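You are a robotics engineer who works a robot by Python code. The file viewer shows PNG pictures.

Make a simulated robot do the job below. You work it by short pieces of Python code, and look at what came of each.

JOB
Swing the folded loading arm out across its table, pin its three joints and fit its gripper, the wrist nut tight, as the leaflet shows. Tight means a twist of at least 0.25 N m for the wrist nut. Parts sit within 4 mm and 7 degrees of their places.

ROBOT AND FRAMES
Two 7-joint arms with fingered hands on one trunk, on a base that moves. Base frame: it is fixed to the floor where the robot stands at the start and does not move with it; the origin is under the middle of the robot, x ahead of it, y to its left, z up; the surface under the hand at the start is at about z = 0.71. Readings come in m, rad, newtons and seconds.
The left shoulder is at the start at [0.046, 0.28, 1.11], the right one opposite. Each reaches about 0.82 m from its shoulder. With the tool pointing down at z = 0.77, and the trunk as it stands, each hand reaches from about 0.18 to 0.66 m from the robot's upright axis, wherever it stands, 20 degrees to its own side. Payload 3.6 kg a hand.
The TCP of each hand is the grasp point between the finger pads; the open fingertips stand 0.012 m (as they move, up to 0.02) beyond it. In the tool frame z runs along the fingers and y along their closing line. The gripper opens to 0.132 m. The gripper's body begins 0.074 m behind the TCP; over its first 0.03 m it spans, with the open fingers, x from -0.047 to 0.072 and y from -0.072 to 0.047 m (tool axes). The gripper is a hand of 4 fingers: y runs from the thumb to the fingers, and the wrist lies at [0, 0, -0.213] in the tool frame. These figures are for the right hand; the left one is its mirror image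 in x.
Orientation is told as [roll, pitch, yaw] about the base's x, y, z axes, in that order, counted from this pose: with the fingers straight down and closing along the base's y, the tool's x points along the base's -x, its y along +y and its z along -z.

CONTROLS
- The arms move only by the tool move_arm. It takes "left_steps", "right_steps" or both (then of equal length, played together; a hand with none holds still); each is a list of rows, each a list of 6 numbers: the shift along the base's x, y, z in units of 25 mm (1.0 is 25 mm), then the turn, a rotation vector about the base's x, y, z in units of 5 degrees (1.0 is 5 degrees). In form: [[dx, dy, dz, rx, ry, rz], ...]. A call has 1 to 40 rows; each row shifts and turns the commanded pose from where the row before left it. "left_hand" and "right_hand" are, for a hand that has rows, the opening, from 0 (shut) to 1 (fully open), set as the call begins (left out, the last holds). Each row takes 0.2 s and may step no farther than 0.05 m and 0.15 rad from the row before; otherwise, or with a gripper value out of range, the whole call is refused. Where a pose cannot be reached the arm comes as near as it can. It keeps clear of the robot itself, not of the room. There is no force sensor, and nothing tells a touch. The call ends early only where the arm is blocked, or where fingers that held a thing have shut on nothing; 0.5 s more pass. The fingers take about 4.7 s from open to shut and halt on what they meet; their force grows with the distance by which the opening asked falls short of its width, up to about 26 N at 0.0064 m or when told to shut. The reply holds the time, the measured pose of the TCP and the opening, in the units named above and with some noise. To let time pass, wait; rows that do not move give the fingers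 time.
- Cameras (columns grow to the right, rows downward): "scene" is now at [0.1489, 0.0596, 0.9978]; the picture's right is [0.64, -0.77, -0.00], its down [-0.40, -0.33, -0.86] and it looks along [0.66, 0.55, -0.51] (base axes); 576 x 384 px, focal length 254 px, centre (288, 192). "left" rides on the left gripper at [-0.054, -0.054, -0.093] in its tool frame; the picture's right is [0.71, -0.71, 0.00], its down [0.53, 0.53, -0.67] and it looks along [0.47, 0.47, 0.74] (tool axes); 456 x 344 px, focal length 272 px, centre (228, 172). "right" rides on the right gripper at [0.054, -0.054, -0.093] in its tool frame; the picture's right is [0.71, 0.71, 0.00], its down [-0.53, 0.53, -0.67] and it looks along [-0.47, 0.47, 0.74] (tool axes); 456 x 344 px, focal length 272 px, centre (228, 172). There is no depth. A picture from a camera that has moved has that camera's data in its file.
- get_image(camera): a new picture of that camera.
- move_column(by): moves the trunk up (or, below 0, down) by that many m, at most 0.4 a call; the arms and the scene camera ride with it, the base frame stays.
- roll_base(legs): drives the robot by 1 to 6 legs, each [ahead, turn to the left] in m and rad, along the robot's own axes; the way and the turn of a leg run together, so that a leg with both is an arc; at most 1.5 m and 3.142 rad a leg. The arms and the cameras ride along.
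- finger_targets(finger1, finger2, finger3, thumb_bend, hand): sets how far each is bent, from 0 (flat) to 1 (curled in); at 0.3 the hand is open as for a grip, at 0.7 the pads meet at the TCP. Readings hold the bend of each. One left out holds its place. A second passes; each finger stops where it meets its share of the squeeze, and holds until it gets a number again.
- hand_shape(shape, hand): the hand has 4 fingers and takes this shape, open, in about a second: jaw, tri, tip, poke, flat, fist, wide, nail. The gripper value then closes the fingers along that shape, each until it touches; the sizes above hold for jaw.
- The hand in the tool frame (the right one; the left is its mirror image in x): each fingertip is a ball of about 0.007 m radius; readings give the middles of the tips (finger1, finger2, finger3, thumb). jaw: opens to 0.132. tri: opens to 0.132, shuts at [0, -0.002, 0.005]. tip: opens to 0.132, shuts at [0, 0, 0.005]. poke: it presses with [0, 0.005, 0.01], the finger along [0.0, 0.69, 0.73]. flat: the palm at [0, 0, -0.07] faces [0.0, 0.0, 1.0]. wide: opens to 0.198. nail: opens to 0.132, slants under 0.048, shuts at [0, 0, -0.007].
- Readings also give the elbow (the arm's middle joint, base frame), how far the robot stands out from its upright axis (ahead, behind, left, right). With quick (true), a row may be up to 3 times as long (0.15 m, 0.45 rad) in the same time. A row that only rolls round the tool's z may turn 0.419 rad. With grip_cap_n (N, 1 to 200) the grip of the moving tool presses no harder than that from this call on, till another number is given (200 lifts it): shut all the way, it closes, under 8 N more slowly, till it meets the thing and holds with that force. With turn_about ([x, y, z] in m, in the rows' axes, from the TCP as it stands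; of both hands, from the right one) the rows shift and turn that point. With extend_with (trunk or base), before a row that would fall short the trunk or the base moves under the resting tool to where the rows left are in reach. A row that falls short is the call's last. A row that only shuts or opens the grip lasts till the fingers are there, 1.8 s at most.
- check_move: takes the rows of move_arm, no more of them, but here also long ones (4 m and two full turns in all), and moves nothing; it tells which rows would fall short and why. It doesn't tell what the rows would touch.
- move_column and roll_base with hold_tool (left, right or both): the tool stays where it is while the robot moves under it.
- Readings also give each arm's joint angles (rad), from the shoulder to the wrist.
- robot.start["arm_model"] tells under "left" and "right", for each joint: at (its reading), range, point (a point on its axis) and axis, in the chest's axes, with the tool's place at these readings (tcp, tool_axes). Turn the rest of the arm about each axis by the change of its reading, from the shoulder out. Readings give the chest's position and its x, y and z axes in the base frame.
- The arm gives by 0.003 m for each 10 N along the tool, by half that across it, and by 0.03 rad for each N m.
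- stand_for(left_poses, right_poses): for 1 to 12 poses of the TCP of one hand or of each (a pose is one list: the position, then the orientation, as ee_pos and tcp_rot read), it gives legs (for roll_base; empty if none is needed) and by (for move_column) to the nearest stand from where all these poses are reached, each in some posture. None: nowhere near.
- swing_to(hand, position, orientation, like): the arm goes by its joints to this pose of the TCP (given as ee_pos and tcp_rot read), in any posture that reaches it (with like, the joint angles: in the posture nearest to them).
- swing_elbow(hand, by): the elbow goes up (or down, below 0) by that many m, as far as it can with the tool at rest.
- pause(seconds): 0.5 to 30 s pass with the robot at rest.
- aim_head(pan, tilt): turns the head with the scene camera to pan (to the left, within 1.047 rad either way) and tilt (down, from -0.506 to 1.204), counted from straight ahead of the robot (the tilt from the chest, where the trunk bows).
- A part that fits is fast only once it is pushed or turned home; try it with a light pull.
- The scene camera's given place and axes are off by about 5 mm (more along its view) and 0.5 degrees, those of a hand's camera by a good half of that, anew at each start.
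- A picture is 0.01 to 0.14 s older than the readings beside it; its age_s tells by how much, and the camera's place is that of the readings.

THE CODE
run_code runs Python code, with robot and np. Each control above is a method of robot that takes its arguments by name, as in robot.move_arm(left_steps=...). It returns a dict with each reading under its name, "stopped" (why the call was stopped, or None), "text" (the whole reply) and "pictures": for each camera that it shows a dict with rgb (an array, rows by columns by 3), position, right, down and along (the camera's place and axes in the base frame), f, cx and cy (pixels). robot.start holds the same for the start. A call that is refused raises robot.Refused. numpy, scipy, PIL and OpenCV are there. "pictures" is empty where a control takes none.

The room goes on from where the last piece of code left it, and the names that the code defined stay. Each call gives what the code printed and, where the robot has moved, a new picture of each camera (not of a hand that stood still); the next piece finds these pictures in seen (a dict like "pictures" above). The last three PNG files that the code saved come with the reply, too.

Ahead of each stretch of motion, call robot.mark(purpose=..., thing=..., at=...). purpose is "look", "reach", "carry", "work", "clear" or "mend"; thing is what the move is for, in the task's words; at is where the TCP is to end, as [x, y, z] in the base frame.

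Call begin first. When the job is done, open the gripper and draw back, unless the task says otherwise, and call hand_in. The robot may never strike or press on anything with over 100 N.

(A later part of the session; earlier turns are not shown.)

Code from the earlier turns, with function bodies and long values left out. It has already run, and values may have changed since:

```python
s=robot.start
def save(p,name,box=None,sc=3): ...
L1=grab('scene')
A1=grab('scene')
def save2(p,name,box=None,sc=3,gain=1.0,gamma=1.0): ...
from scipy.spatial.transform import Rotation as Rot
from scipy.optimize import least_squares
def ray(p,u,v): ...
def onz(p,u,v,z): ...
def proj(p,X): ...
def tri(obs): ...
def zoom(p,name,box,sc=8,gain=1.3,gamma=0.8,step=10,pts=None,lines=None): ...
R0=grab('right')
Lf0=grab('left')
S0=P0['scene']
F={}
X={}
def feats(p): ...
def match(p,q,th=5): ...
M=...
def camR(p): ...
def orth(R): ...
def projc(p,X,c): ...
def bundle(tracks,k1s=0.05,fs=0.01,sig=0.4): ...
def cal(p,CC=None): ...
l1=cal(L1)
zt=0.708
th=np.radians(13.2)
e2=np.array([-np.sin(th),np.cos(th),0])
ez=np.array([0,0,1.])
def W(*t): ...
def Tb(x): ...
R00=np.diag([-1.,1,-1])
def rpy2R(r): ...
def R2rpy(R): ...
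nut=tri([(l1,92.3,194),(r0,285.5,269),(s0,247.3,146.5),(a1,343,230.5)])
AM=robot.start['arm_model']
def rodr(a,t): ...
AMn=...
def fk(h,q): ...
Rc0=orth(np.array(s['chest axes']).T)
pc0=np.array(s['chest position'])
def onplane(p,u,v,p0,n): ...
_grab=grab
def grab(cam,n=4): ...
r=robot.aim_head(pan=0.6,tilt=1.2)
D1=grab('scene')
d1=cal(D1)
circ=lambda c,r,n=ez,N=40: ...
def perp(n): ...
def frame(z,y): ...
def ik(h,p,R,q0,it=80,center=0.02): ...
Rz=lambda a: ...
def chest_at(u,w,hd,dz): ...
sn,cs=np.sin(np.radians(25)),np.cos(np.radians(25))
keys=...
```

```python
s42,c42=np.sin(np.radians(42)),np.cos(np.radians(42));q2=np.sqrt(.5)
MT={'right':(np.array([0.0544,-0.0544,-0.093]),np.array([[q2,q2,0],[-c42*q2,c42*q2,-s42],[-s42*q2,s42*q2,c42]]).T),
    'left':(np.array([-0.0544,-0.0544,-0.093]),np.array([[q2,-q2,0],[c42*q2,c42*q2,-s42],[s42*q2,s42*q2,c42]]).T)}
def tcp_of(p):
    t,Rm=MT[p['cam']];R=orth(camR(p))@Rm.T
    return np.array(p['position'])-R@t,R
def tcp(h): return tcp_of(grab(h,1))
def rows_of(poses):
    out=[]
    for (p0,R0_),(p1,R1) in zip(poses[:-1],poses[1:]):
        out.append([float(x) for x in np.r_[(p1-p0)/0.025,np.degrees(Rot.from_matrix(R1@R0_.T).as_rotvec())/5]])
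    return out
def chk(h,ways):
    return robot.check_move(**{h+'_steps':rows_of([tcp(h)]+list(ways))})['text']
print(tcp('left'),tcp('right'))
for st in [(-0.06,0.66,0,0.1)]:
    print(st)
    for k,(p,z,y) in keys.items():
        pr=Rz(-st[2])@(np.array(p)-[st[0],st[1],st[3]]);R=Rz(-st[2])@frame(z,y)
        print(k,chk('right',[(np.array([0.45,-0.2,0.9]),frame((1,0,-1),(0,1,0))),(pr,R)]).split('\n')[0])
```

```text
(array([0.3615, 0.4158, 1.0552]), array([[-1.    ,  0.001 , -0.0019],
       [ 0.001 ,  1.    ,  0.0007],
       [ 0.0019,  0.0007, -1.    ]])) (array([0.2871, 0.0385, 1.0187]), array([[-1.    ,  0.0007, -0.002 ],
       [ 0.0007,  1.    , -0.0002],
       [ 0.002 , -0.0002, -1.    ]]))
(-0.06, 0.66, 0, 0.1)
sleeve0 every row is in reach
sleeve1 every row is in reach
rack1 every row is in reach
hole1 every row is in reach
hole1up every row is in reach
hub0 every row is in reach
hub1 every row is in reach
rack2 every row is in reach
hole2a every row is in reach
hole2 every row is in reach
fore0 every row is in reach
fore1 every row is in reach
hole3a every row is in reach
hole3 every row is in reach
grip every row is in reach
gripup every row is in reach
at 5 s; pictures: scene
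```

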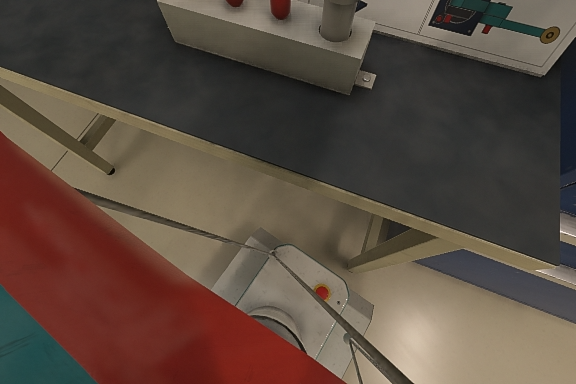

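```python
for i in range(3): print(tcp('right')[0],tcp('left')[0])
print(tcp_of(R0)[0],tcp_of(Lf0)[0])
def drive(st,legs,n=30):
    out=[np.array(st,float)]
    for a,t in legs:
        for i in range(n):
            x,y,h=out[-1];out.append(np.array([x+a/n*np.cos(h+t/n/2),y+a/n*np.sin(h+t/n/2),h+t/n]))
    return np.array(out)
def legclear(path):
    best=[]
    for L in [(0.297,-0.18),(0.30,0.84)]:
        d=[]
        for x,y,h in path:
            q=Rz(-h)[:2,:2]@(np.array(L)-[x,y]);d.append(np.linalg.norm(np.maximum(np.abs(q)-[0.25,0.235],0))-0.025)
        best.append(round(min(d),3))
    return best
for legs in ([[-0.06,-0.9],[0,-0.98],[-0.28,0]],[[-0.1,-1.95],[-0.22,0]],[[-0.08,-1.95],[-0.24,0]],[[-0.06,-1.9],[-0.24,0]]):
    p=drive((0,0,-th),legs);print(legs,p[-1],np.degrees(p[-1,2]),legclear(p))
st=(0.0,0.28,np.radians(-122),0)
for st in [(0.0,0.28,np.radians(-100),0),(0.02,0.28,np.radians(-100),0),(0.02,0.33,np.radians(-100),0)]:
  pc,Rc=chest_at(*st)
  for yaw in [0,-60,-120]:
    R=Rz(np.radians(yaw))@R00
    q,e,P=ik('left',Rc.T@(np.array([0.763,0.452,0.722])-pc),Rc.T@R,AMn['left']['at'])
    print(st,yaw,np.round(q,2),round(e,4),np.round(Rc@P[3]+pc,2))
```

```text
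[0.2871 0.0385 1.0187] [0.3615 0.4158 1.0552]
[0.2871 0.0385 1.0187] [0.3615 0.4158 1.0552]
[0.2871 0.0385 1.0187] [0.3615 0.4158 1.0552]
[0.287  0.0385 1.0187] [0.3614 0.4159 1.0552]
[[-0.06, -0.9], [0, -0.98], [-0.28, 0]] [ 0.0988  0.2767 -2.1104] -120.91606548459472 [np.float64(0.037), np.float64(0.312)]
[[-0.1, -1.95], [-0.22, 0]] [ 0.0956  0.2597 -2.1804] -124.92677005051046 [np.float64(0.032), np.float64(0.318)]
[[-0.08, -1.95], [-0.24, 0]] [ 0.1131  0.2602 -2.1804] -124.92677005051046 [np.float64(0.021), np.float64(0.307)]
[[-0.06, -1.9], [-0.24, 0]] [ 0.1078  0.2509 -2.1304] -122.06198107485638 [np.float64(0.011), np.float64(0.326)]
(0.0, 0.28, np.float64(-1.7453292519943295), 0) 0 [ 1.74  2.57 -2.57  1.06 -0.91  0.87 -1.64] 0.3858 [0.55 0.32 1.15]
(0.0, 0.28, np.float64(-1.7453292519943295), 0) -60 [ 1.74  2.57 -2.57  1.06 -0.92  0.87 -2.68] 0.3851 [0.55 0.31 1.15]
(0.0, 0.28, np.float64(-1.7453292519943295), 0) -120 [ 1.83  2.57 -2.57  1.05 -1.18  0.95 -3.  ] 0.3254 [0.55 0.31 1.14]
(0.02, 0.28, np.float64(-1.7453292519943295), 0) 0 [ 1.62  2.57 -2.57  1.22 -0.79  0.75 -1.65] 0.4037 [0.56 0.32 1.17]
(0.02, 0.28, np.float64(-1.7453292519943295), 0) -60 [ 1.63  2.57 -2.57  1.22 -0.81  0.76 -2.69] 0.4025 [0.56 0.32 1.17]
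(0.02, 0.28, np.float64(-1.7453292519943295), 0) -120 [ 1.74  2.57 -2.57  1.22 -1.17  0.87 -3.  ] 0.3083 [0.57 0.31 1.15]
(0.02, 0.33, np.float64(-1.7453292519943295), 0) 0 [ 1.64  2.57 -2.57  1.26 -0.87  0.75 -1.5 ] 0.3405 [0.56 0.37 1.17]
(0.02, 0.33, np.float64(-1.7453292519943295), 0) -60 [ 1.65  2.57 -2.57  1.26 -0.89  0.75 -2.54] 0.3397 [0.56 0.37 1.17]
(0.02, 0.33, np.float64(-1.7453292519943295), 0) -120 [ 1.75  2.57 -2.57  1.25 -1.19  0.86 -3.  ] 0.2615 [0.57 0.36 1.15]
at 5 s; pictures: none, as the robot has not moved
```

```python
rng=np.random.default_rng(0)
def iks(h,p,R,n=12):
    out=[];lo,hi=AMn[h]['rng'].T
    for i in range(n):
        q,e,P=ik(h,p,R,lo+(hi-lo)*(0.15+0.7*rng.random(7)))
        if e<1e-3 and not any(np.abs(q-o[0]).max()<0.3 for o in out): out.append((q,P))
    return out
nutT=np.array([0.763,0.452,0.722])
for st in [(0.02,0.28,np.radians(-100),0),(0.02,0.45,np.radians(-95),0),(0.02,0.35,np.radians(-60),0),(0.02,0.4,np.radians(-45),0)]:
    pc,Rc=chest_at(*st);print(st)
    for q,P in iks('left',Rc.T@(nutT-pc),Rc0.T@R00): print('   ',np.round(q,2),np.round(Rc@P[3]+pc,2))
    pr=Rz(-st[2])@(nutT-[st[0],st[1],st[3]]);print(pr)
    print(chk('left',[(pr*[0.95,0.95,1]+[0,0,0.15],R00),(pr,R00)]))
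```

```text
(0.02, 0.28, np.float64(-1.7453292519943295), 0)
    [-0.67  1.46 -1.77  1.02  1.18  0.99  1.98] [0.6  0.26 1.08]
    [ 2.45  2.48  1.33  0.69 -1.97 -1.05 -1.02] [0.57 0.28 1.07]
    [-0.81  0.49  1.53  1.02 -2.31  1.6   2.9 ] [0.48 0.41 0.95]
    [-0.48  1.42 -2.13  1.01 -1.77 -1.1  -1.19] [0.6  0.25 1.06]
    [-0.8   0.49  1.55  1.02  0.81 -1.61 -0.25] [0.48 0.41 0.94]
    [2.54 2.5  1.11 0.69 1.33 1.1  2.1 ] [0.57 0.27 1.06]
    [2.42 2.48 1.42 0.69 1.1  1.03 2.13] [0.57 0.28 1.07]
[-0.2984  0.7018  0.722 ]
left hand would fall short: row 1, 2 (row 1: joint 2 at its end (1 is at the shoulder); short by 0.497 m and 0.0 rad; another posture of the arm reaches the last pose; with extend_with the robot looks for a place from which the rows are in reach)
left fingertips at the last pose, as now bent (base frame): [[-0.227, 0.702, 0.718], [-0.3, 0.775, 0.717], [-0.373, 0.702, 0.717], [-0.3, 0.629, 0.718]]
(0.02, 0.45, np.float64(-1.6580627893946132), 0)
    [0.53 0.92 2.46 1.38 2.13 1.59 2.28] [0.54 0.27 0.95]
    [2.57 2.02 1.91 1.25 0.49 0.56 2.6 ] [0.6  0.39 1.17]
    [-0.75  0.65  1.06  1.4   1.   -1.58  0.47] [0.5  0.58 0.95]
    [-0.94  0.79  0.83  1.39 -1.87  1.35 -2.57] [0.53 0.6  1.01]
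    [ 0.28  0.7   2.17  1.4  -0.59 -1.84 -0.62] [0.51 0.32 0.88]
[-0.0667  0.74    0.722 ]
left hand would fall short: row 1, 2 (row 1: joint 2 at its end (1 is at the shoulder); short by 0.29 m and 0.0 rad; another posture of the arm reaches the last pose; with extend_with the robot looks for a place from which the rows are in reach)
left fingertips at the last pose, as now bent (base frame): [[0.005, 0.74, 0.718], [-0.068, 0.813, 0.717], [-0.141, 0.74, 0.717], [-0.068, 0.667, 0.718]]
(0.02, 0.35, np.float64(-1.0471975511965976), 0)
    [1.19 0.57 2.19 1.33 1.83 1.32 2.94] [0.54 0.29 1.01]
    [ 0.01  1.56 -0.54  1.31 -1.42  1.01 -1.87] [0.56 0.6  1.08]
    [-0.14  1.29 -0.01  1.3   1.35 -1.32  1.26] [0.54 0.62 1.01]
    [ 0.37  1.67 -1.09  1.33  1.94 -0.85  1.22] [0.57 0.58 1.12]
    [ 0.97  0.45  1.89  1.33 -1.   -1.57 -0.09] [0.51 0.31 0.95]
[0.2832 0.6945 0.722 ]
every row is in reach
left fingertips at the last pose, as now bent (base frame): [[0.355, 0.694, 0.718], [0.282, 0.767, 0.717], [0.209, 0.694, 0.717], [0.282, 0.621, 0.718]]
(0.02, 0.4, np.float64(-0.7853981633974483), 0)
    [ 0.59  0.68  0.17  1.    0.51 -1.71  1.27] [0.5  0.57 0.92]
    [ 1.16  0.23  1.71  1.02  2.04  1.46 -2.64] [0.48 0.4  0.98]
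    [ 1.02  1.2  -1.42  1.02 -1.39  1.09 -1.59] [0.56 0.61 1.06]
    [ 0.87  1.17 -1.1   1.01 -1.58  1.21 -1.58] [0.55 0.62 1.04]
[0.4886 0.5621 0.722 ]
every row is in reach
left fingertips at the last pose, as now bent (base frame): [[0.56, 0.562, 0.718], [0.487, 0.635, 0.717], [0.414, 0.562, 0.717], [0.487, 0.489, 0.718]]
at 5 s; pictures: scene
```

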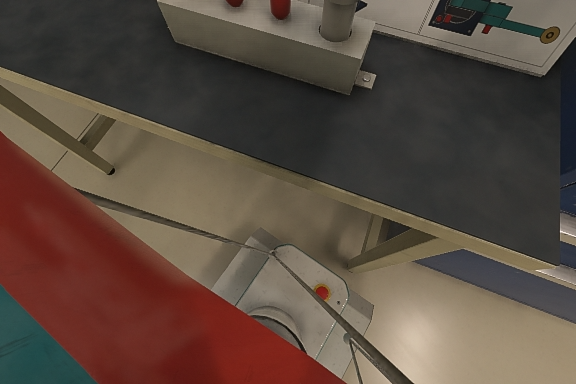

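```python
for b in [68,72,76,80,84]:
    for rad in [0.76,0.79,0.81,0.83]:
        pr=np.array([rad*np.cos(np.radians(b)),rad*np.sin(np.radians(b)),0.72])
        Rn=Rz(np.radians(45))@R00
        print(b,rad,chk('left',[(pr*[0.97,0.97,1]+[0,0,0.15],Rn),(pr,Rn)]).split('\n')[0][:130])
```

```text
68 0.76 every row is in reach
68 0.79 every row is in reach
68 0.81 every row is in reach
68 0.83 every row is in reach
72 0.76 every row is in reach
72 0.79 every row is in reach
72 0.81 every row is in reach
72 0.83 every row is in reach
76 0.76 every row is in reach
76 0.79 every row is in reach
76 0.81 every row is in reach
76 0.83 every row is in reach
80 0.76 every row is in reach
80 0.79 every row is in reach
80 0.81 every row is in reach
80 0.83 every row is in reach
84 0.76 every row is in reach
84 0.79 every row is in reach
84 0.81 every row is in reach
84 0.83 every row is in reach
at 5 s; pictures: scene
```

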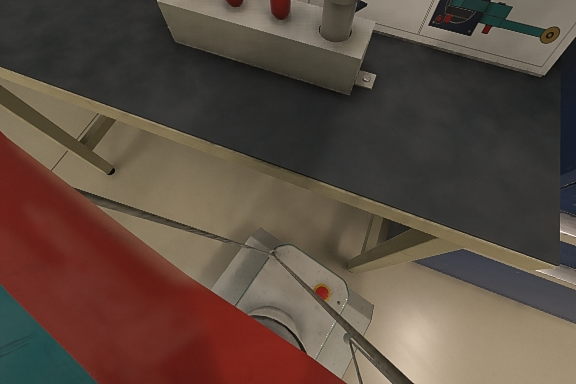

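```python
def sol(x): return [[-0.09,x[0]],[x[1],x[2]]]
z_=least_squares(lambda x:drive((0,0,-th),sol(x))[-1]-[-0.045,0.35,np.radians(-70)],[-1.4,-0.28,0.3])
legs=[[round(float(a),4),round(float(b),4)] for a,b in sol(z_.x)];p=drive((0,0,-th),legs);print(legs,p[-1],legclear(p),p[:,0].max())
assert min(legclear(p))>0.02
def tcp_after(h,st_t):
    p0,_=tcp(h);b=last['robot x, y, heading']
    loc=Rz(-b[2])@(p0-[b[0],b[1],0])
    return [float(v) for v in W(Rz(st_t[2])@loc+[st_t[0],st_t[1],0])]
last=r
robot.mark(purpose="reach",thing="wrist nut",at=tcp_after('left',p[-1]))
last=robot.roll_base(legs=legs)
print(last['text'])
last=robot.aim_head(pan=1.047,tilt=0.35)
B1=grab('scene');Lf1=grab('left');R1=grab('right')
b=last['robot x, y, heading'];print(Tb([b[0],b[1],0]),np.degrees(b[2]-th))
```

```text
[[-0.09, -1.6502], [-0.2855, 0.6588]] [-0.045   0.35   -1.2218] [np.float64(0.035), np.float64(0.248)] 0.0
time: 11.5
left_ee_pos: [0.4536, 0.2554, 1.0545]
left_tcp_rot: [0.001, 0.003, -1.016]
left_gripper_width: 0.1319
left_shape: jaw
left_bend: [0.3, 0.3, 0.3, 0.3]
left_fingertips: [[-0.0729, -0.0002, 0.0043], [-0.0008, 0.0727, 0.0051], [0.0722, -0.0005, 0.0048], [-0.0002, -0.0732, 0.0045]]
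left_joint angles: [0.895, 1.532, -0.307, 1.984, -1.29, 1.988, -0.813]
left_elbow: [0.4789, 0.5147, 1.1467]
right_ee_pos: [0.0941, 0.1209, 1.0212]
right_tcp_rot: [0.0, 0.0, -1.016]
right_gripper_width: 0.132
right_shape: jaw
right_bend: [0.3, 0.3, 0.3, 0.3]
right_fingertips: [[0.0721, 0.0001, 0.0057], [-0.0008, 0.0711, 0.0048], [-0.0725, -0.0001, 0.0052], [-0.0003, -0.0728, 0.0047]]
right_joint angles: [1.583, 0.183, -0.841, 1.843, 1.625, -2.007, 0.386]
right_elbow: [-0.0872, -0.0715, 1.1126]
trunk travel left (down, up): [-0.38, 0.296]
robot x, y, heading: [-0.0869, 0.3452, -1.017]
stands out: [0.442, 0.255, 0.642, 0.349]
chest position: [-0.0837, 0.336, 1.103]
chest axes: [[0.5251, -0.8497, -0.0476], [0.8506, 0.5257, -0.0002], [0.0252, -0.0404, 0.9989]]
head pan, tilt: [0.602, 1.201]
[-0.0055  0.3561  0.    ] -71.46980776480471
at 13 s; pictures: scene, right, left
```

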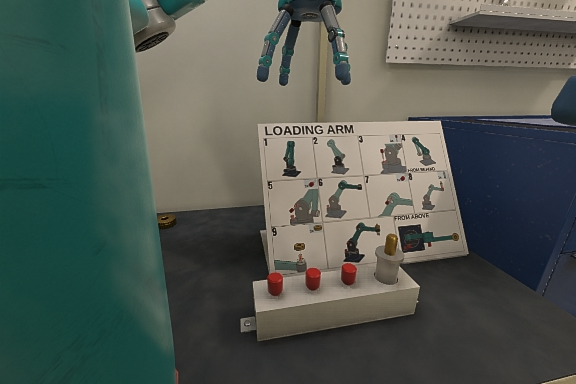

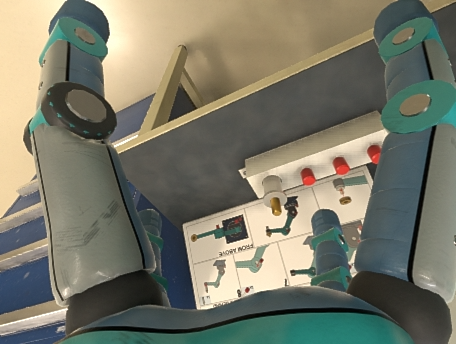

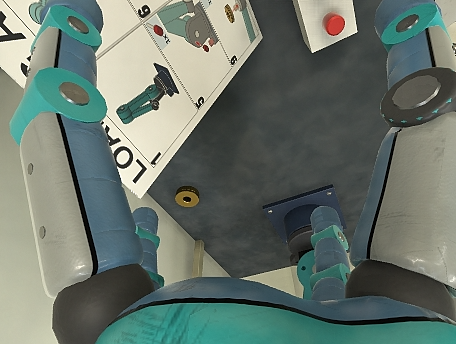

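```python
zoom(cal(B1),'a.png',(150,195,430,350),5,pts=[X[k] for k in X if 'screwL' not in k and 'N' not in k]+[nut[0]])
zoom(cal(Lf1),'b.png',(160,0,380,230),5,1.1,pts=[X[k] for k in X]+[nut[0]])
zoom(cal(R1),'c.png',(225,100,395,225),7,1.0,1.0,pts=[X[k] for k in X])
```

```text
at 13 s; pictures: a.png, b.png, c.png
```

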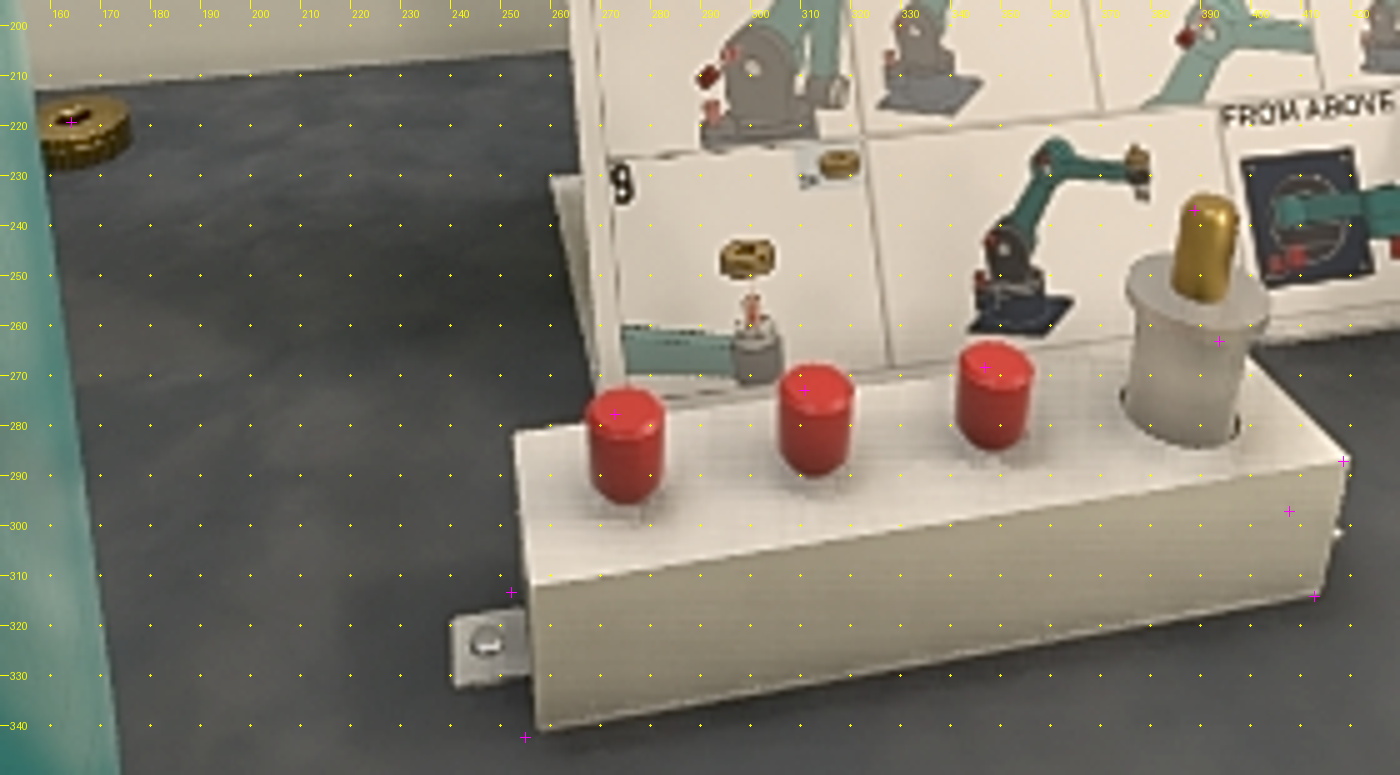

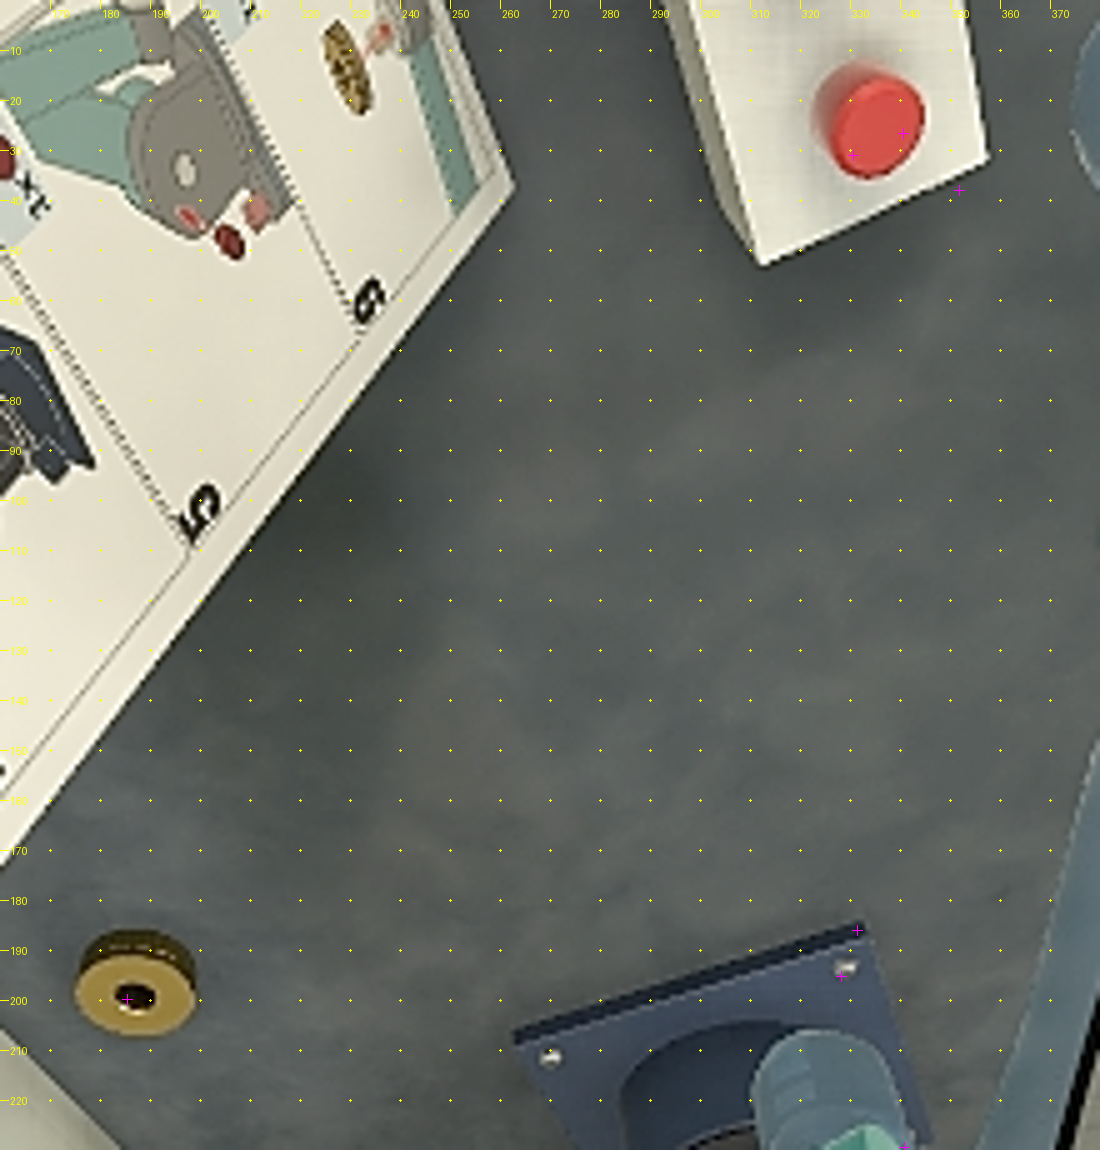

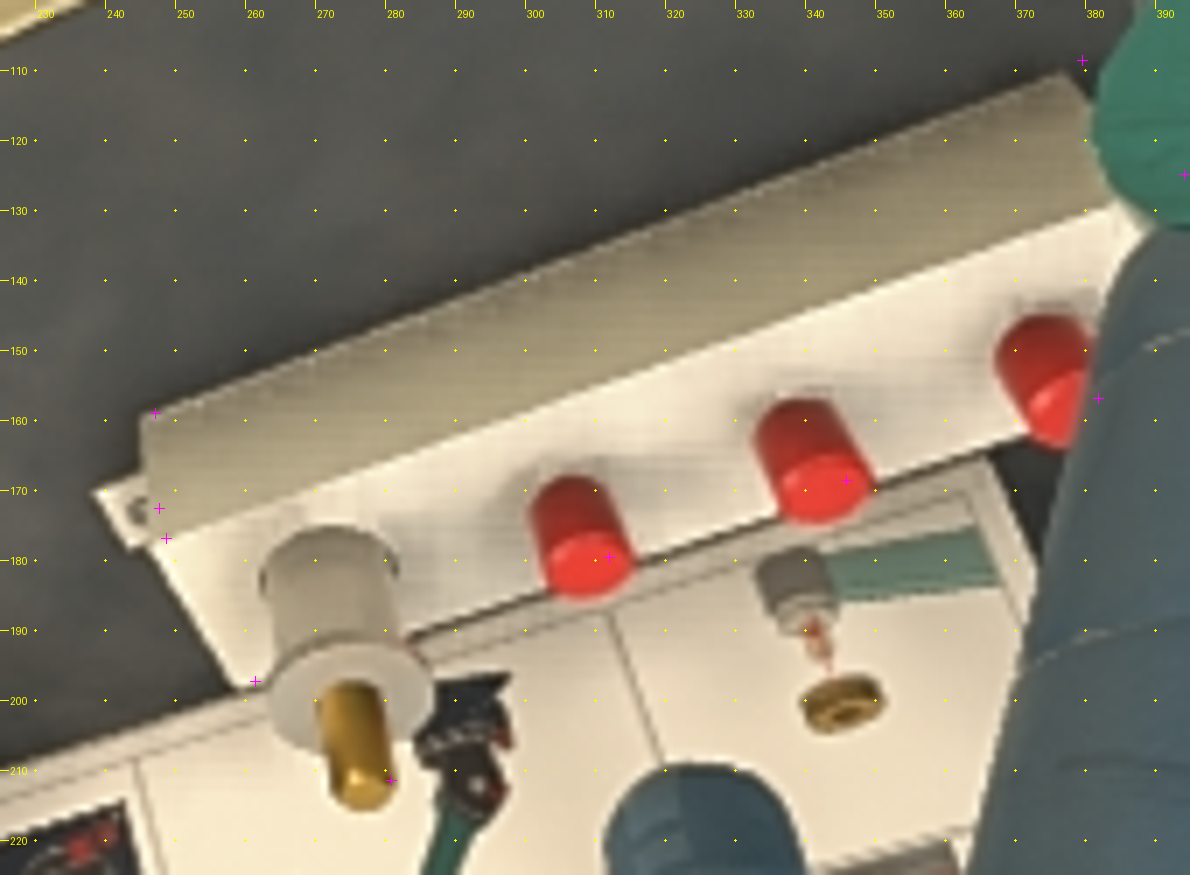

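```python
F['rack_FL_top']+=[(B1,255.8,312),(Lf1,358,31.5)]
F['rack_FL_bot']+=[(B1,257.5,341.3),(R1,377,110),(D1,175.5,41.5)]
F['rack_FR_top']+=[(B1,419.8,286.3),(R1,246,177.5),(D1,361,58.5)]
F['rack_FR_bot']+=[(B1,414.3,313.6),(R1,244.8,159.3),(D1,349.5,95)]
F['rack_BR_top']+=[(R1,258.5,198)]
F['rack_BL_top']=[(B1,252.7,281.5),(Lf1,312,53),(R0,321.3,179)]
F['tab screw']+=[(D1,366.5,78.3)]
F['pin1']+=[(B1,275,277.7),(Lf1,335.3,25.5)]
F['pin2']+=[(B1,313.2,272.7),(R1,343,169.8)]
F['pin3']+=[(B1,349.3,267.9),(R1,309,180.7)]
F['stud']+=[(B1,392.3,236.8),(R1,277,212.5)]
F['screwN']+=[(Lf1,329,193.4)]
F['cornerN']+=[(Lf1,332.5,184)]
F['screwR']=[(A1,276.3,232.2),(S0,176.3,157.3),(Lf1,270,211.2)]
F['cornerR']=[(A1,282.7,236),(S0,183.7,161.3),(Lf1,262.3,206)]
F['nut']=[(L1,92.3,193.5),(R0,286.3,269.8),(S0,247.2,146.2),(A1,343,230.3),(B1,164.2,218),(Lf1,187,199.2)]
for p,q in [(B1,L1),(B1,S0),(Lf1,A1),(Lf1,S0),(R1,R0),(R1,B1)]:
    m=match(p,q,4);print(len(m));M+=m
def good(t,th_=1.0):
    return np.abs(tri([(cal(p),u,v) for p,u,v in t])[1]).max()<th_
C,XX,rr,sd=bundle(list(F.values()),1e-5,1e-5,0.3)
print(C[:,:6],sd[:,:6],np.median(np.abs(rr)),np.std(rr),sep='\n')
Mg=[t for t in M if good(t,0.6)]
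C,XX,rr,sd=bundle(list(F.values())+Mg[::5],1e-5,1e-5,0.3)
print(C[:,:6],sd[:,:6],np.median(np.abs(rr)),np.std(rr),sep='\n')
for k,x in zip(F,XX):X[k]=x;print(k,Tb(x),np.abs(tri([(cal(p),u,v) for p,u,v in F[k]])[1]).max())
```

```text
225
100
29
7
43
85
[[ 0.0069 -0.0011 -0.0045  0.0011  0.0045 -0.0008]
 [-0.0026 -0.0006  0.0022 -0.0066  0.0008  0.007 ]
 [-0.0046 -0.0002 -0.0017 -0.0058 -0.0011  0.0018]]
[[0.0006 0.0008 0.0004 0.0017 0.0014 0.0006]
 [0.0014 0.0015 0.0014 0.0028 0.0027 0.0019]
 [0.0012 0.0011 0.0009 0.0022 0.0027 0.0018]]
0.1217585996690218
0.21602308453630667
[[ 0.007  -0.001  -0.0048  0.0031  0.0042 -0.0003]
 [-0.0035 -0.0008  0.001  -0.0087  0.0016  0.0075]
 [-0.0057  0.0011 -0.0014 -0.003   0.0009  0.0046]]
[[0.0004 0.0006 0.0003 0.0008 0.0009 0.0003]
 [0.0014 0.0015 0.0011 0.0025 0.0027 0.0016]
 [0.0009 0.0008 0.0006 0.0014 0.0018 0.0009]]
0.05156758932758976
0.14045477834371875
rack_FL_top [0.3631 0.2461 0.7611] 0.3
rack_FR_top [0.3609 0.0061 0.7621] 0.7
rack_BR_top [0.4214 0.0055 0.7612] 0.4
rack_FR_bot [0.3613 0.0062 0.7107] 0.4
rack_FL_bot [0.3633 0.2461 0.7101] 0.5
tab screw [ 0.3906 -0.006   0.7146] 0.4
pin1 [0.393  0.216  0.7871] 0.3
pin2 [0.3929 0.161  0.7869] 0.2
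pin3 [0.3922 0.1058 0.787 ] 0.3
stud [0.3923 0.0431 0.8319] 0.8
screwN [0.4656 0.5862 0.721 ] 0.1
screwL [0.4663 0.7289 0.722 ] 0.3
cornerN [0.4521 0.5725 0.7095] 0.3
rack_BL_top [0.4233 0.2459 0.7612] 0.1
screwR [0.6078 0.5847 0.7219] 0.3
cornerR [0.6224 0.574  0.7073] 0.5
nut [0.7608 0.4523 0.7252] 0.7
at 13 s; pictures: none, as the robot has not moved
```

```python
th=np.radians(12.75)
e1=np.array([np.cos(th),np.sin(th),0]);e2=np.array([-np.sin(th),np.cos(th),0]);RT=np.stack([e1,e2,ez],1)
from scipy.spatial.transform import Slerp
from scipy.ndimage import gaussian_filter1d
def plan(poses,v=0.035,w=0.12,blend=0.5,ramp=2.0,endramp=None):
    """poses: list of (p,R); returns resampled poses with rounded corners and eased ends"""
    P=np.array([p for p,R in poses]);Rs=Rot.from_matrix([R for p,R in poses])
    seg=np.maximum(np.linalg.norm(np.diff(P,axis=0),axis=1)/v,(Rs[1:]*Rs[:-1].inv()).magnitude()/w)+1e-6
    t=np.r_[0,np.cumsum(seg)];Tt=t[-1]
    tt=np.linspace(0,Tt,400);Pd=np.stack([np.interp(tt,t,P[:,i]) for i in range(3)],1)
    Q=Slerp(t,Rs)(np.clip(tt,0,Tt)).as_quat()
    for i in range(1,len(Q)):
        if Q[i]@Q[i-1]<0:Q[i]*=-1
    D=np.c_[Pd,Q]
    if len(poses)>2 and blend>0:
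        E=np.r_[2*D[0]-D[:0:-1],D,2*D[-1]-D[-2::-1]]
        D=gaussian_filter1d(E,min(blend/Tt*400,90),axis=0)[399:799]
    er=ramp if endramp is None else endramp
    n=1
    while True:
        k=np.arange(n)+0.5;sp=np.minimum(1,np.minimum(k/ramp,(n-k)/er))
        if sp.sum()>=Tt:break
        n+=1
    ts=np.r_[0,np.cumsum(sp)]/sp.sum()*Tt
    O=np.stack([np.interp(ts,tt,D[:,i]) for i in range(7)],1)
    return [(o[:3],Rot.from_quat(o[3:]).as_matrix()) for o in O]
def brief(r,h):
    p,R=tcp(h)
    print('t',r['time'],'stopped',r['stopped'],'|',h,'T',Tb(p),'z',Tb(R[:,2]),'y',Tb(R[:,1]),'w',r[h+'_gripper_width'])
    print('   q',np.array(r[h+'_joint angles']),'elbow',Tb(r[h+'_elbow']),'bend',r[h+'_bend'],'tips',r[h+'_fingertips'])
    extra=[l for l in r['text'].split('\n') if not l.startswith(('time','left_','right_','trunk travel','robot x','stands','chest','head pan'))]
    if extra:print('   ',extra)
def go(h,ways,hand=None,check=True,start=None,quiet=False,kw={},**pk):
    global last
    ps=plan([start or tcp(h)]+list(ways),**pk);rows=rows_of(ps)
    assert len(rows)<=40,len(rows)
    if check:
        t=robot.check_move(**{h+'_steps':rows})['text']
        if not t.startswith('every row'): raise RuntimeError(t)
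    a={h+'_steps':rows};a.update(kw)
    if hand is not None:a[h+'_hand']=float(hand)
    last=robot.move_arm(**a)
    if not quiet:
        brief(last,h);p,R=tcp(h);print('   rows',len(rows),'err mm',Tb(p-ps[-1][0])*1000,'deg',Tb(np.degrees(Rot.from_matrix(R@ps[-1][1].T).as_rotvec())))
    return last
def mark(purpose,thing,at): robot.mark(purpose=purpose,thing=thing,at=[round(float(v),4) for v in at])
Rn=Rz(-1.016)@R00
pn=X['nut'].copy();pn[2]=0.7235
mark('reach','wrist nut',pn)
go('left',[(W(0.70,0.40,1.02),Rn),(pn+W(-0.01,-0.005,0.19),Rn),(pn+[0,0,0.07],Rn)],hand=0.58,v=0.04,blend=1.0)
Lf2=grab('left');B2=grab('scene')
zoom(cal(Lf2),'a.png',(150,50,310,190),7,1.1,pts=[X['nut']],lines=[circ(X['nut'],0.0235)])
```

```text
t 17.5 stopped None | left T [0.758  0.4593 0.7974] z [-0.001  -0.0002 -1.    ] y [ 0.9463  0.3234 -0.001 ] w 0.0764
   q [ 0.735  2.002 -1.799  1.381 -0.679  0.759 -2.484] elbow [0.5465 0.5115 1.2073] bend [0.47, 0.47, 0.47, 0.47] tips [[-0.0451, 0.0003, 0.0045], [0.0003, 0.0452, 0.0055], [0.0441, -0.0001, 0.0047], [0.0002, -0.0454, 0.0064]]
    ["left joints allow a turn about the tool's z of: [0.524, -5.411]"]
   rows 17 err mm [0.8039 1.0472 3.8524] deg [-0.0108  0.0588 -0.1711]
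at 18 s; pictures: scene, left, a.png
```

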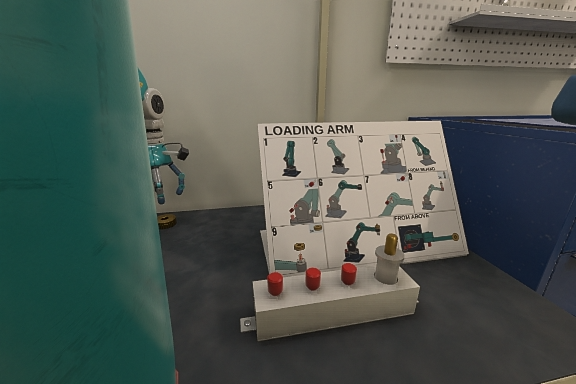

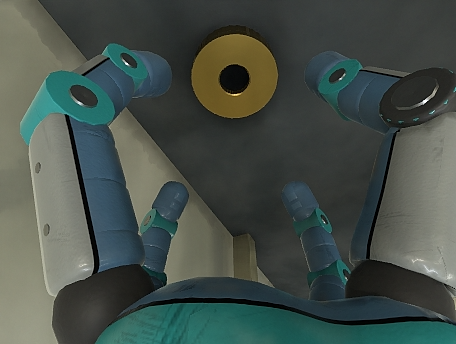

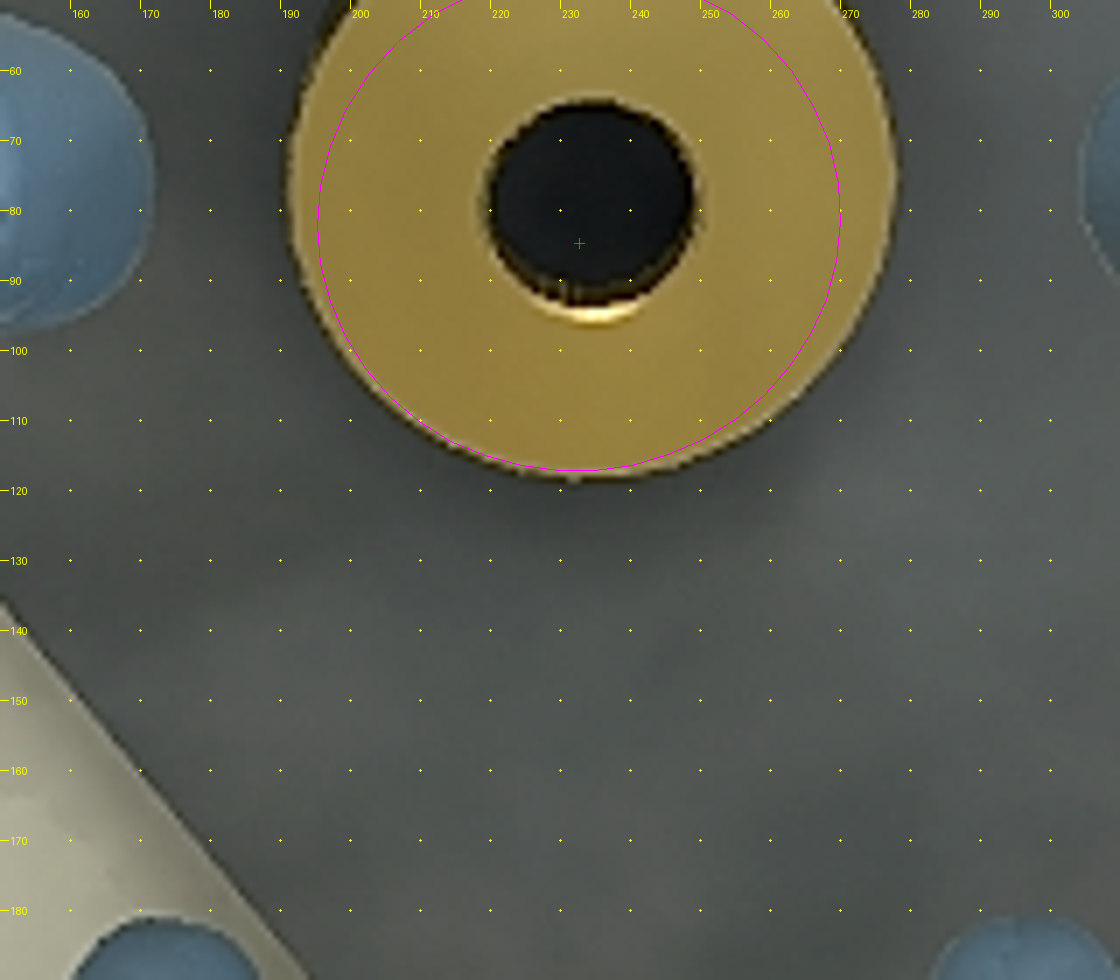

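```python
from scipy.ndimage import map_coordinates
def fitcirc2(P2):
    A=np.c_[2*P2,np.ones(len(P2))];x=np.linalg.lstsq(A,(P2**2).sum(1),rcond=None)[0]
    s_=least_squares(lambda c:np.linalg.norm(P2-c[:2],axis=1)-c[2],[x[0],x[1],np.sqrt(x[2]+x[0]**2+x[1]**2)],loss='soft_l1',f_scale=2e-4)
    return s_.x,np.std(s_.fun)
def radial_edges(p,c,r0_,r1_,ch=lambda a:a[...,0],sign=-1,angs=np.linspace(0,2*np.pi,48,endpoint=False)):
    g=ch(p['rgb'].astype(float));out=[]
    rs=np.arange(r0_,r1_,0.1)
    for a in angs:
        u=c[0]+rs*np.cos(a);v=c[1]+rs*np.sin(a)
        pr=map_coordinates(g,[v-.5,u-.5],order=3);d=gaussian_filter1d(pr,5,order=1)*sign
        k=np.argmax(d);out.append((u[k],v[k]))
    return np.array(out)
E2=radial_edges(Lf2,(234.5,76),34,50);E1=radial_edges(Lf1,(187,199),6,15)
for z in [0.724,0.726,0.728,0.73]:
    print(z,[fitcirc2(np.array([Tb(onz(cal(p),u,v,z))[:2] for u,v in E])) for p,E in [(Lf2,E2),(Lf1,E1)]])
c_,_=fitcirc2(np.array([onz(cal(Lf2),u,v,0.727)[:2] for u,v in E2]));uv=proj(cal(Lf2),[c_[0],c_[1],0.727])[0]
F['nut'].append((Lf2,*uv))
C,XX,rr,sd=bundle(list(F.values())+Mg[::5],1e-5,1e-5,0.3)
print(C[:,:6],sd[:,:6],np.std(rr),sep='\n')
for k,x in zip(F,XX):X[k]=x
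print(Tb(X['nut']),tri([(cal(p),u,v) for p,u,v in F['nut']])[1])
print(last['chest position'],last['chest axes'],last['trunk travel left (down, up)'])
pL,RL=tcp('left')
zoom(cal(B2),'a.png',(135,80,215,240),7,pts=[X['nut']]+[pL+RL@t for t in last['left_fingertips']])
```

```text
0.724 [(array([0.7552, 0.4568, 0.027 ]), np.float64(0.00010540362826648339)), (array([0.7583, 0.4598, 0.0272]), np.float64(0.0003952696523904026))]
0.726 [(array([0.7548, 0.456 , 0.0267]), np.float64(0.00010412588425321995)), (array([0.7569, 0.458 , 0.0271]), np.float64(0.00039338078285384553))]
0.728 [(array([0.7545, 0.4552, 0.0264]), np.float64(0.00010284816626435923)), (array([0.7555, 0.4562, 0.0269]), np.float64(0.0003914919972809874))]
0.73 [(array([0.7541, 0.4544, 0.0261]), np.float64(0.00010157047450365904)), (array([0.7542, 0.4544, 0.0268]), np.float64(0.0003896032959178944))]
[[ 0.0069 -0.0009 -0.0047  0.003   0.0047 -0.0002]
 [-0.004  -0.0002  0.0016 -0.0067  0.0029  0.008 ]
 [-0.0057  0.001  -0.0013 -0.0029  0.0008  0.0048]]
[[0.0003 0.0006 0.0003 0.0008 0.0008 0.0003]
 [0.001  0.0014 0.0011 0.0021 0.0016 0.0015]
 [0.0009 0.0008 0.0006 0.0014 0.0018 0.0009]]
0.1412809816621895
[0.7552 0.4563 0.726 ] [array([-0.2, -0.1]), array([-0.2,  0.6]), array([0. , 0.1]), array([-0.1, -0.1]), array([0.5, 0.7]), array([ 0.3, -0. ]), array([0.3, 0.6])]
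[-0.0837, 0.3362, 1.1027] [[0.5248, -0.8499, -0.0475], [0.8509, 0.5254, -0.0001], [0.025, -0.0404, 0.9989]] [-0.38, 0.296]
at 18 s; pictures: a.png
```

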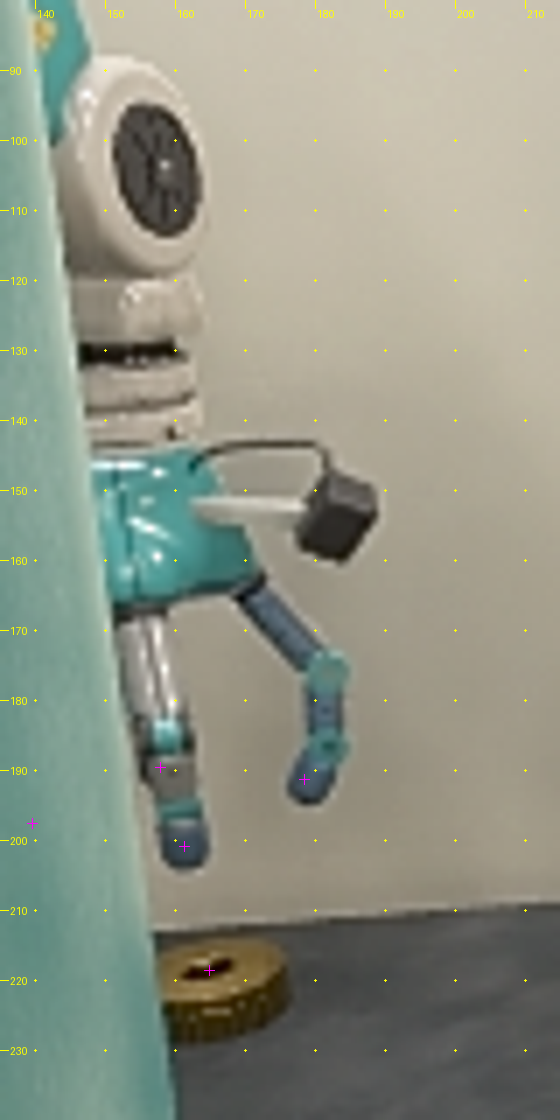

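```python
print(Tb(tcp('left')[0]))
pn=W(0.7549,0.4558,0.725)
go('left',[(pn,Rn)],hand=0.54,v=0.025)
Lf3=grab('left')
p_,_=tcp('left')
assert np.linalg.norm(p_-pn)<0.0025
last=robot.move_arm(left_steps=[[0]*6],left_hand=0.0);brief(last,'left')
Lf4=grab('left');B3=grab('scene')
zoom(cal(B3),'a.png',(135,150,215,250),8)
save2(Lf3,'b.png',None,2)
```

```text
[0.758  0.4593 0.7974]
t 19.0 stopped None | left T [0.7563 0.4549 0.7231] z [-0.0015  0.0015 -1.    ] y [ 0.946   0.3243 -0.001 ] w 0.0713
   q [ 0.649  1.813 -1.847  1.279 -0.538  0.628 -2.562] elbow [0.5684 0.4864 1.1579] bend [0.48, 0.48, 0.48, 0.49] tips [[-0.0434, -0.0004, 0.0053], [-0.0001, 0.0433, 0.0043], [0.0424, -0.0003, 0.0047], [0.0008, -0.0421, 0.0061]]
    ["left joints allow a turn about the tool's z of: [0.349, -5.76]"]
   rows 5 err mm [ 1.4028 -0.9361 -1.8506] deg [ 0.0832  0.0868 -0.1147]
Traceback (most recent call last):
  File "code24", line 7, in <module>
    assert np.linalg.norm(p_-pn)<0.0025
           ^^^^^^^^^^^^^^^^^^^^^^^^^^^^
AssertionError
at 19 s; pictures: scene, left
```

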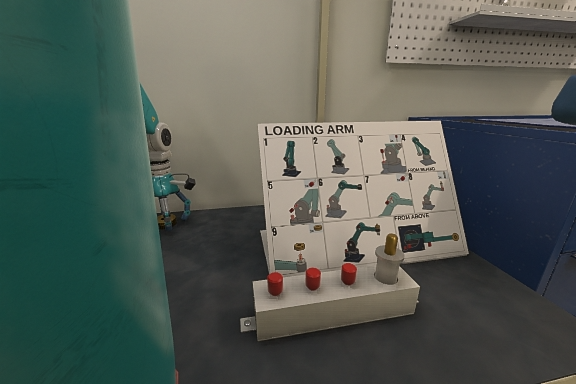

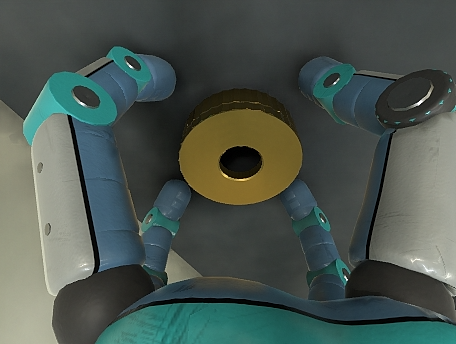

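```python
print(Tb(last['left_ee_pos']))
p_,R_=tcp('left')
d=(pn-[0,0,0.0005]-p_)/0.025
last=robot.move_arm(left_steps=[[float(v) for v in d]+[0,0,0],[0]*6],left_hand=0.0);brief(last,'left');print(Tb(last['left_ee_pos']))
Lf4=grab('left');B3=grab('scene')
zoom(cal(B3),'a.png',(135,150,215,250),8)
```

```text
[0.756  0.4533 0.7246]
t 19.8 stopped None | left T [0.7532 0.456  0.7255] z [ 0.     -0.0002 -1.    ] y [ 0.9456  0.3252 -0.    ] w 0.053
   q [ 0.649  1.824 -1.847  1.295 -0.545  0.62  -2.559] elbow [0.5691 0.4901 1.1593] bend [0.53, 0.53, 0.53, 0.55] tips [[-0.0354, 0.0001, 0.0054], [-0.0002, 0.0351, 0.0048], [0.0351, 0.0004, 0.0039], [0.0002, -0.0317, 0.006]]
    ["left joints allow a turn about the tool's z of: [0.349, -5.76]"]
[0.7521 0.455  0.7258]
at 20 s; pictures: scene, left, a.png
```

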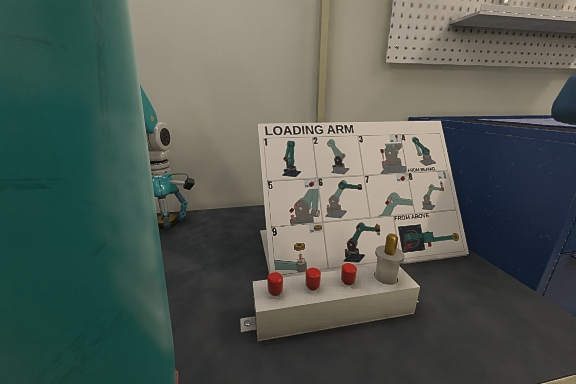

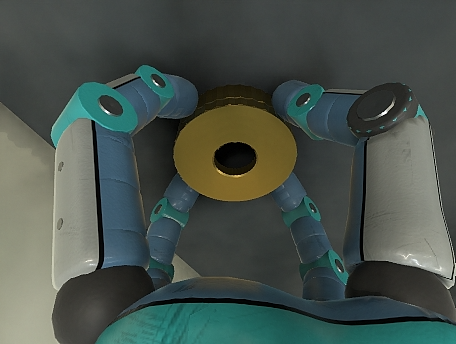

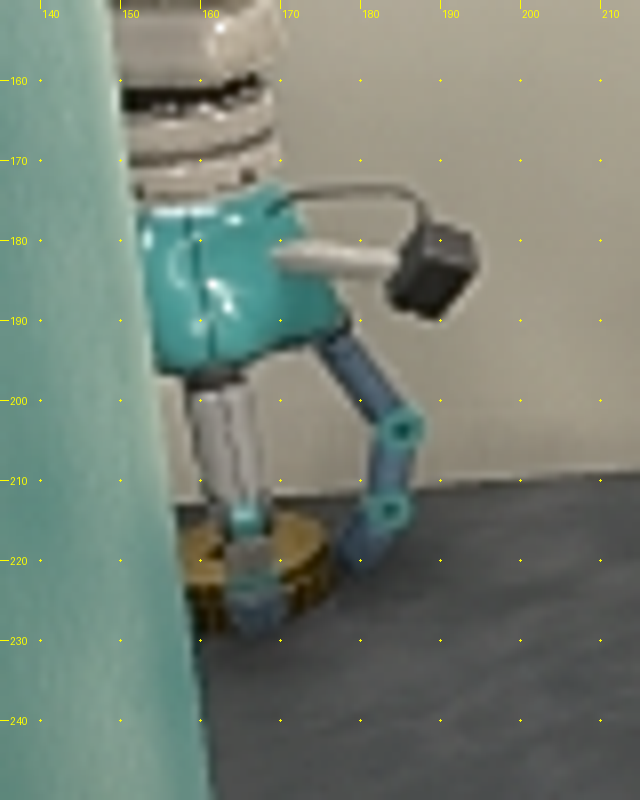

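```python
last=robot.pause(seconds=0.5);brief(last,'left');print(Tb(last['left_ee_pos']))
Lf5=grab('left')
zoom(Lf5,'a.png',(130,50,340,250),5)
```

```text
t 20.6 stopped None | left T [0.7532 0.4562 0.7249] z [-0.0012 -0.0004 -1.    ] y [ 0.9457  0.3251 -0.0012] w 0.0445
   q [ 0.648  1.822 -1.847  1.293 -0.539  0.621 -2.562] elbow [0.5691 0.4901 1.1593] bend [0.57, 0.55, 0.56, 0.58] tips [[-0.0283, 0.0002, 0.0049], [0.0008, 0.0319, 0.0052], [0.0314, 0.0004, 0.0051], [-0.0009, -0.0261, 0.0049]]
[0.7533 0.4553 0.7257]
at 21 s; pictures: scene, a.png
```

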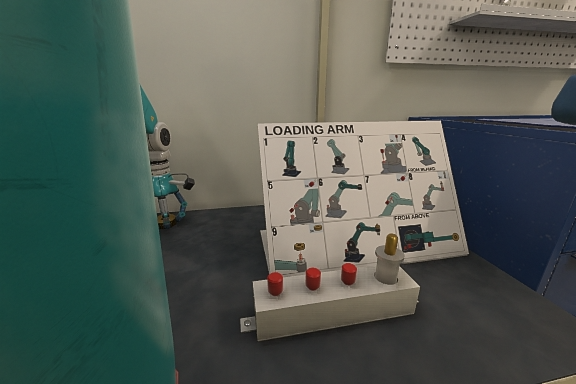

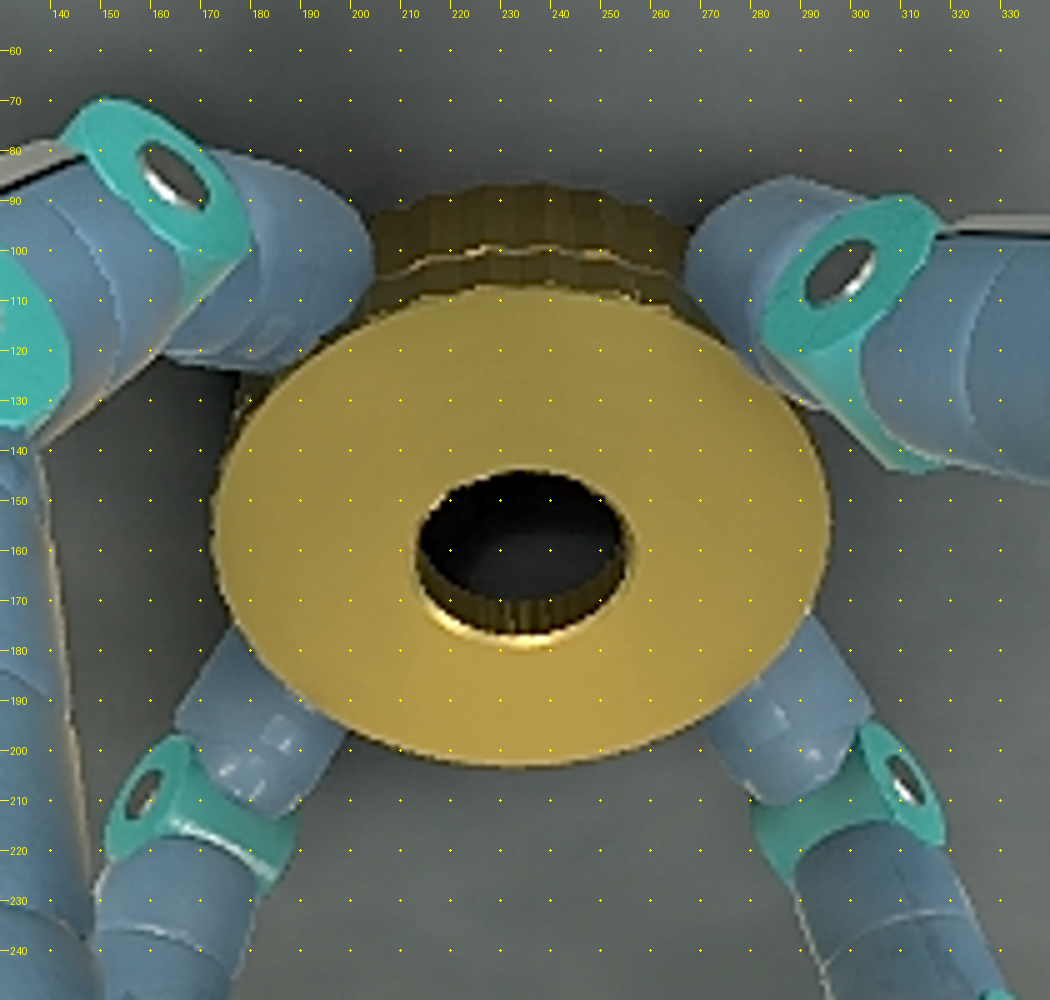

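```python
E5=radial_edges(Lf5,(234,155),42,68,ch=lambda a:a[...,0]-a[...,2]);E3=radial_edges(Lf3,(241,158),42,68,ch=lambda a:a[...,0]-a[...,2])
for z in [0.724,0.727,0.73,0.733]:
    print(z,[fitcirc2(np.array([Tb(onz(cal(p),u,v,z))[:2] for u,v in E]))[0] for p,E in [(Lf1,E1),(Lf2,E2),(Lf3,E3),(Lf5,E5)]])
b=last['robot x, y, heading'];Rb=Rz(b[2]);pb=np.array([b[0],b[1],0])
for loc in [(0.36,0.42,1.0),(0.33,0.40,1.0),(0.38,0.36,1.0)]:
    print(loc,Tb(pb+Rb@np.array(loc)))
```

```text
0.724 [array([0.7573, 0.4589, 0.0271]), array([0.7556, 0.4571, 0.027 ]), array([0.7556, 0.4579, 0.027 ]), array([0.7552, 0.4584, 0.0273])]
0.727 [array([0.7553, 0.4562, 0.0269]), array([0.7551, 0.4558, 0.0265]), array([0.7547, 0.4555, 0.0261]), array([0.7542, 0.4561, 0.0264])]
0.73 [array([0.7532, 0.4535, 0.0267]), array([0.7546, 0.4546, 0.026 ]), array([0.7537, 0.4531, 0.0252]), array([0.7532, 0.4537, 0.0255])]
0.733 [array([0.7512, 0.4508, 0.0265]), array([0.7541, 0.4534, 0.0255]), array([0.7527, 0.4507, 0.0243]), array([0.7521, 0.4514, 0.0246])]
(0.36, 0.42, 1.0) [0.5059 0.1521 1.    ]
(0.33, 0.4, 1.0) [0.4772 0.174  1.    ]
(0.38, 0.36, 1.0) [0.4557 0.1137 1.    ]
at 21 s; pictures: none, as the robot has not moved
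```

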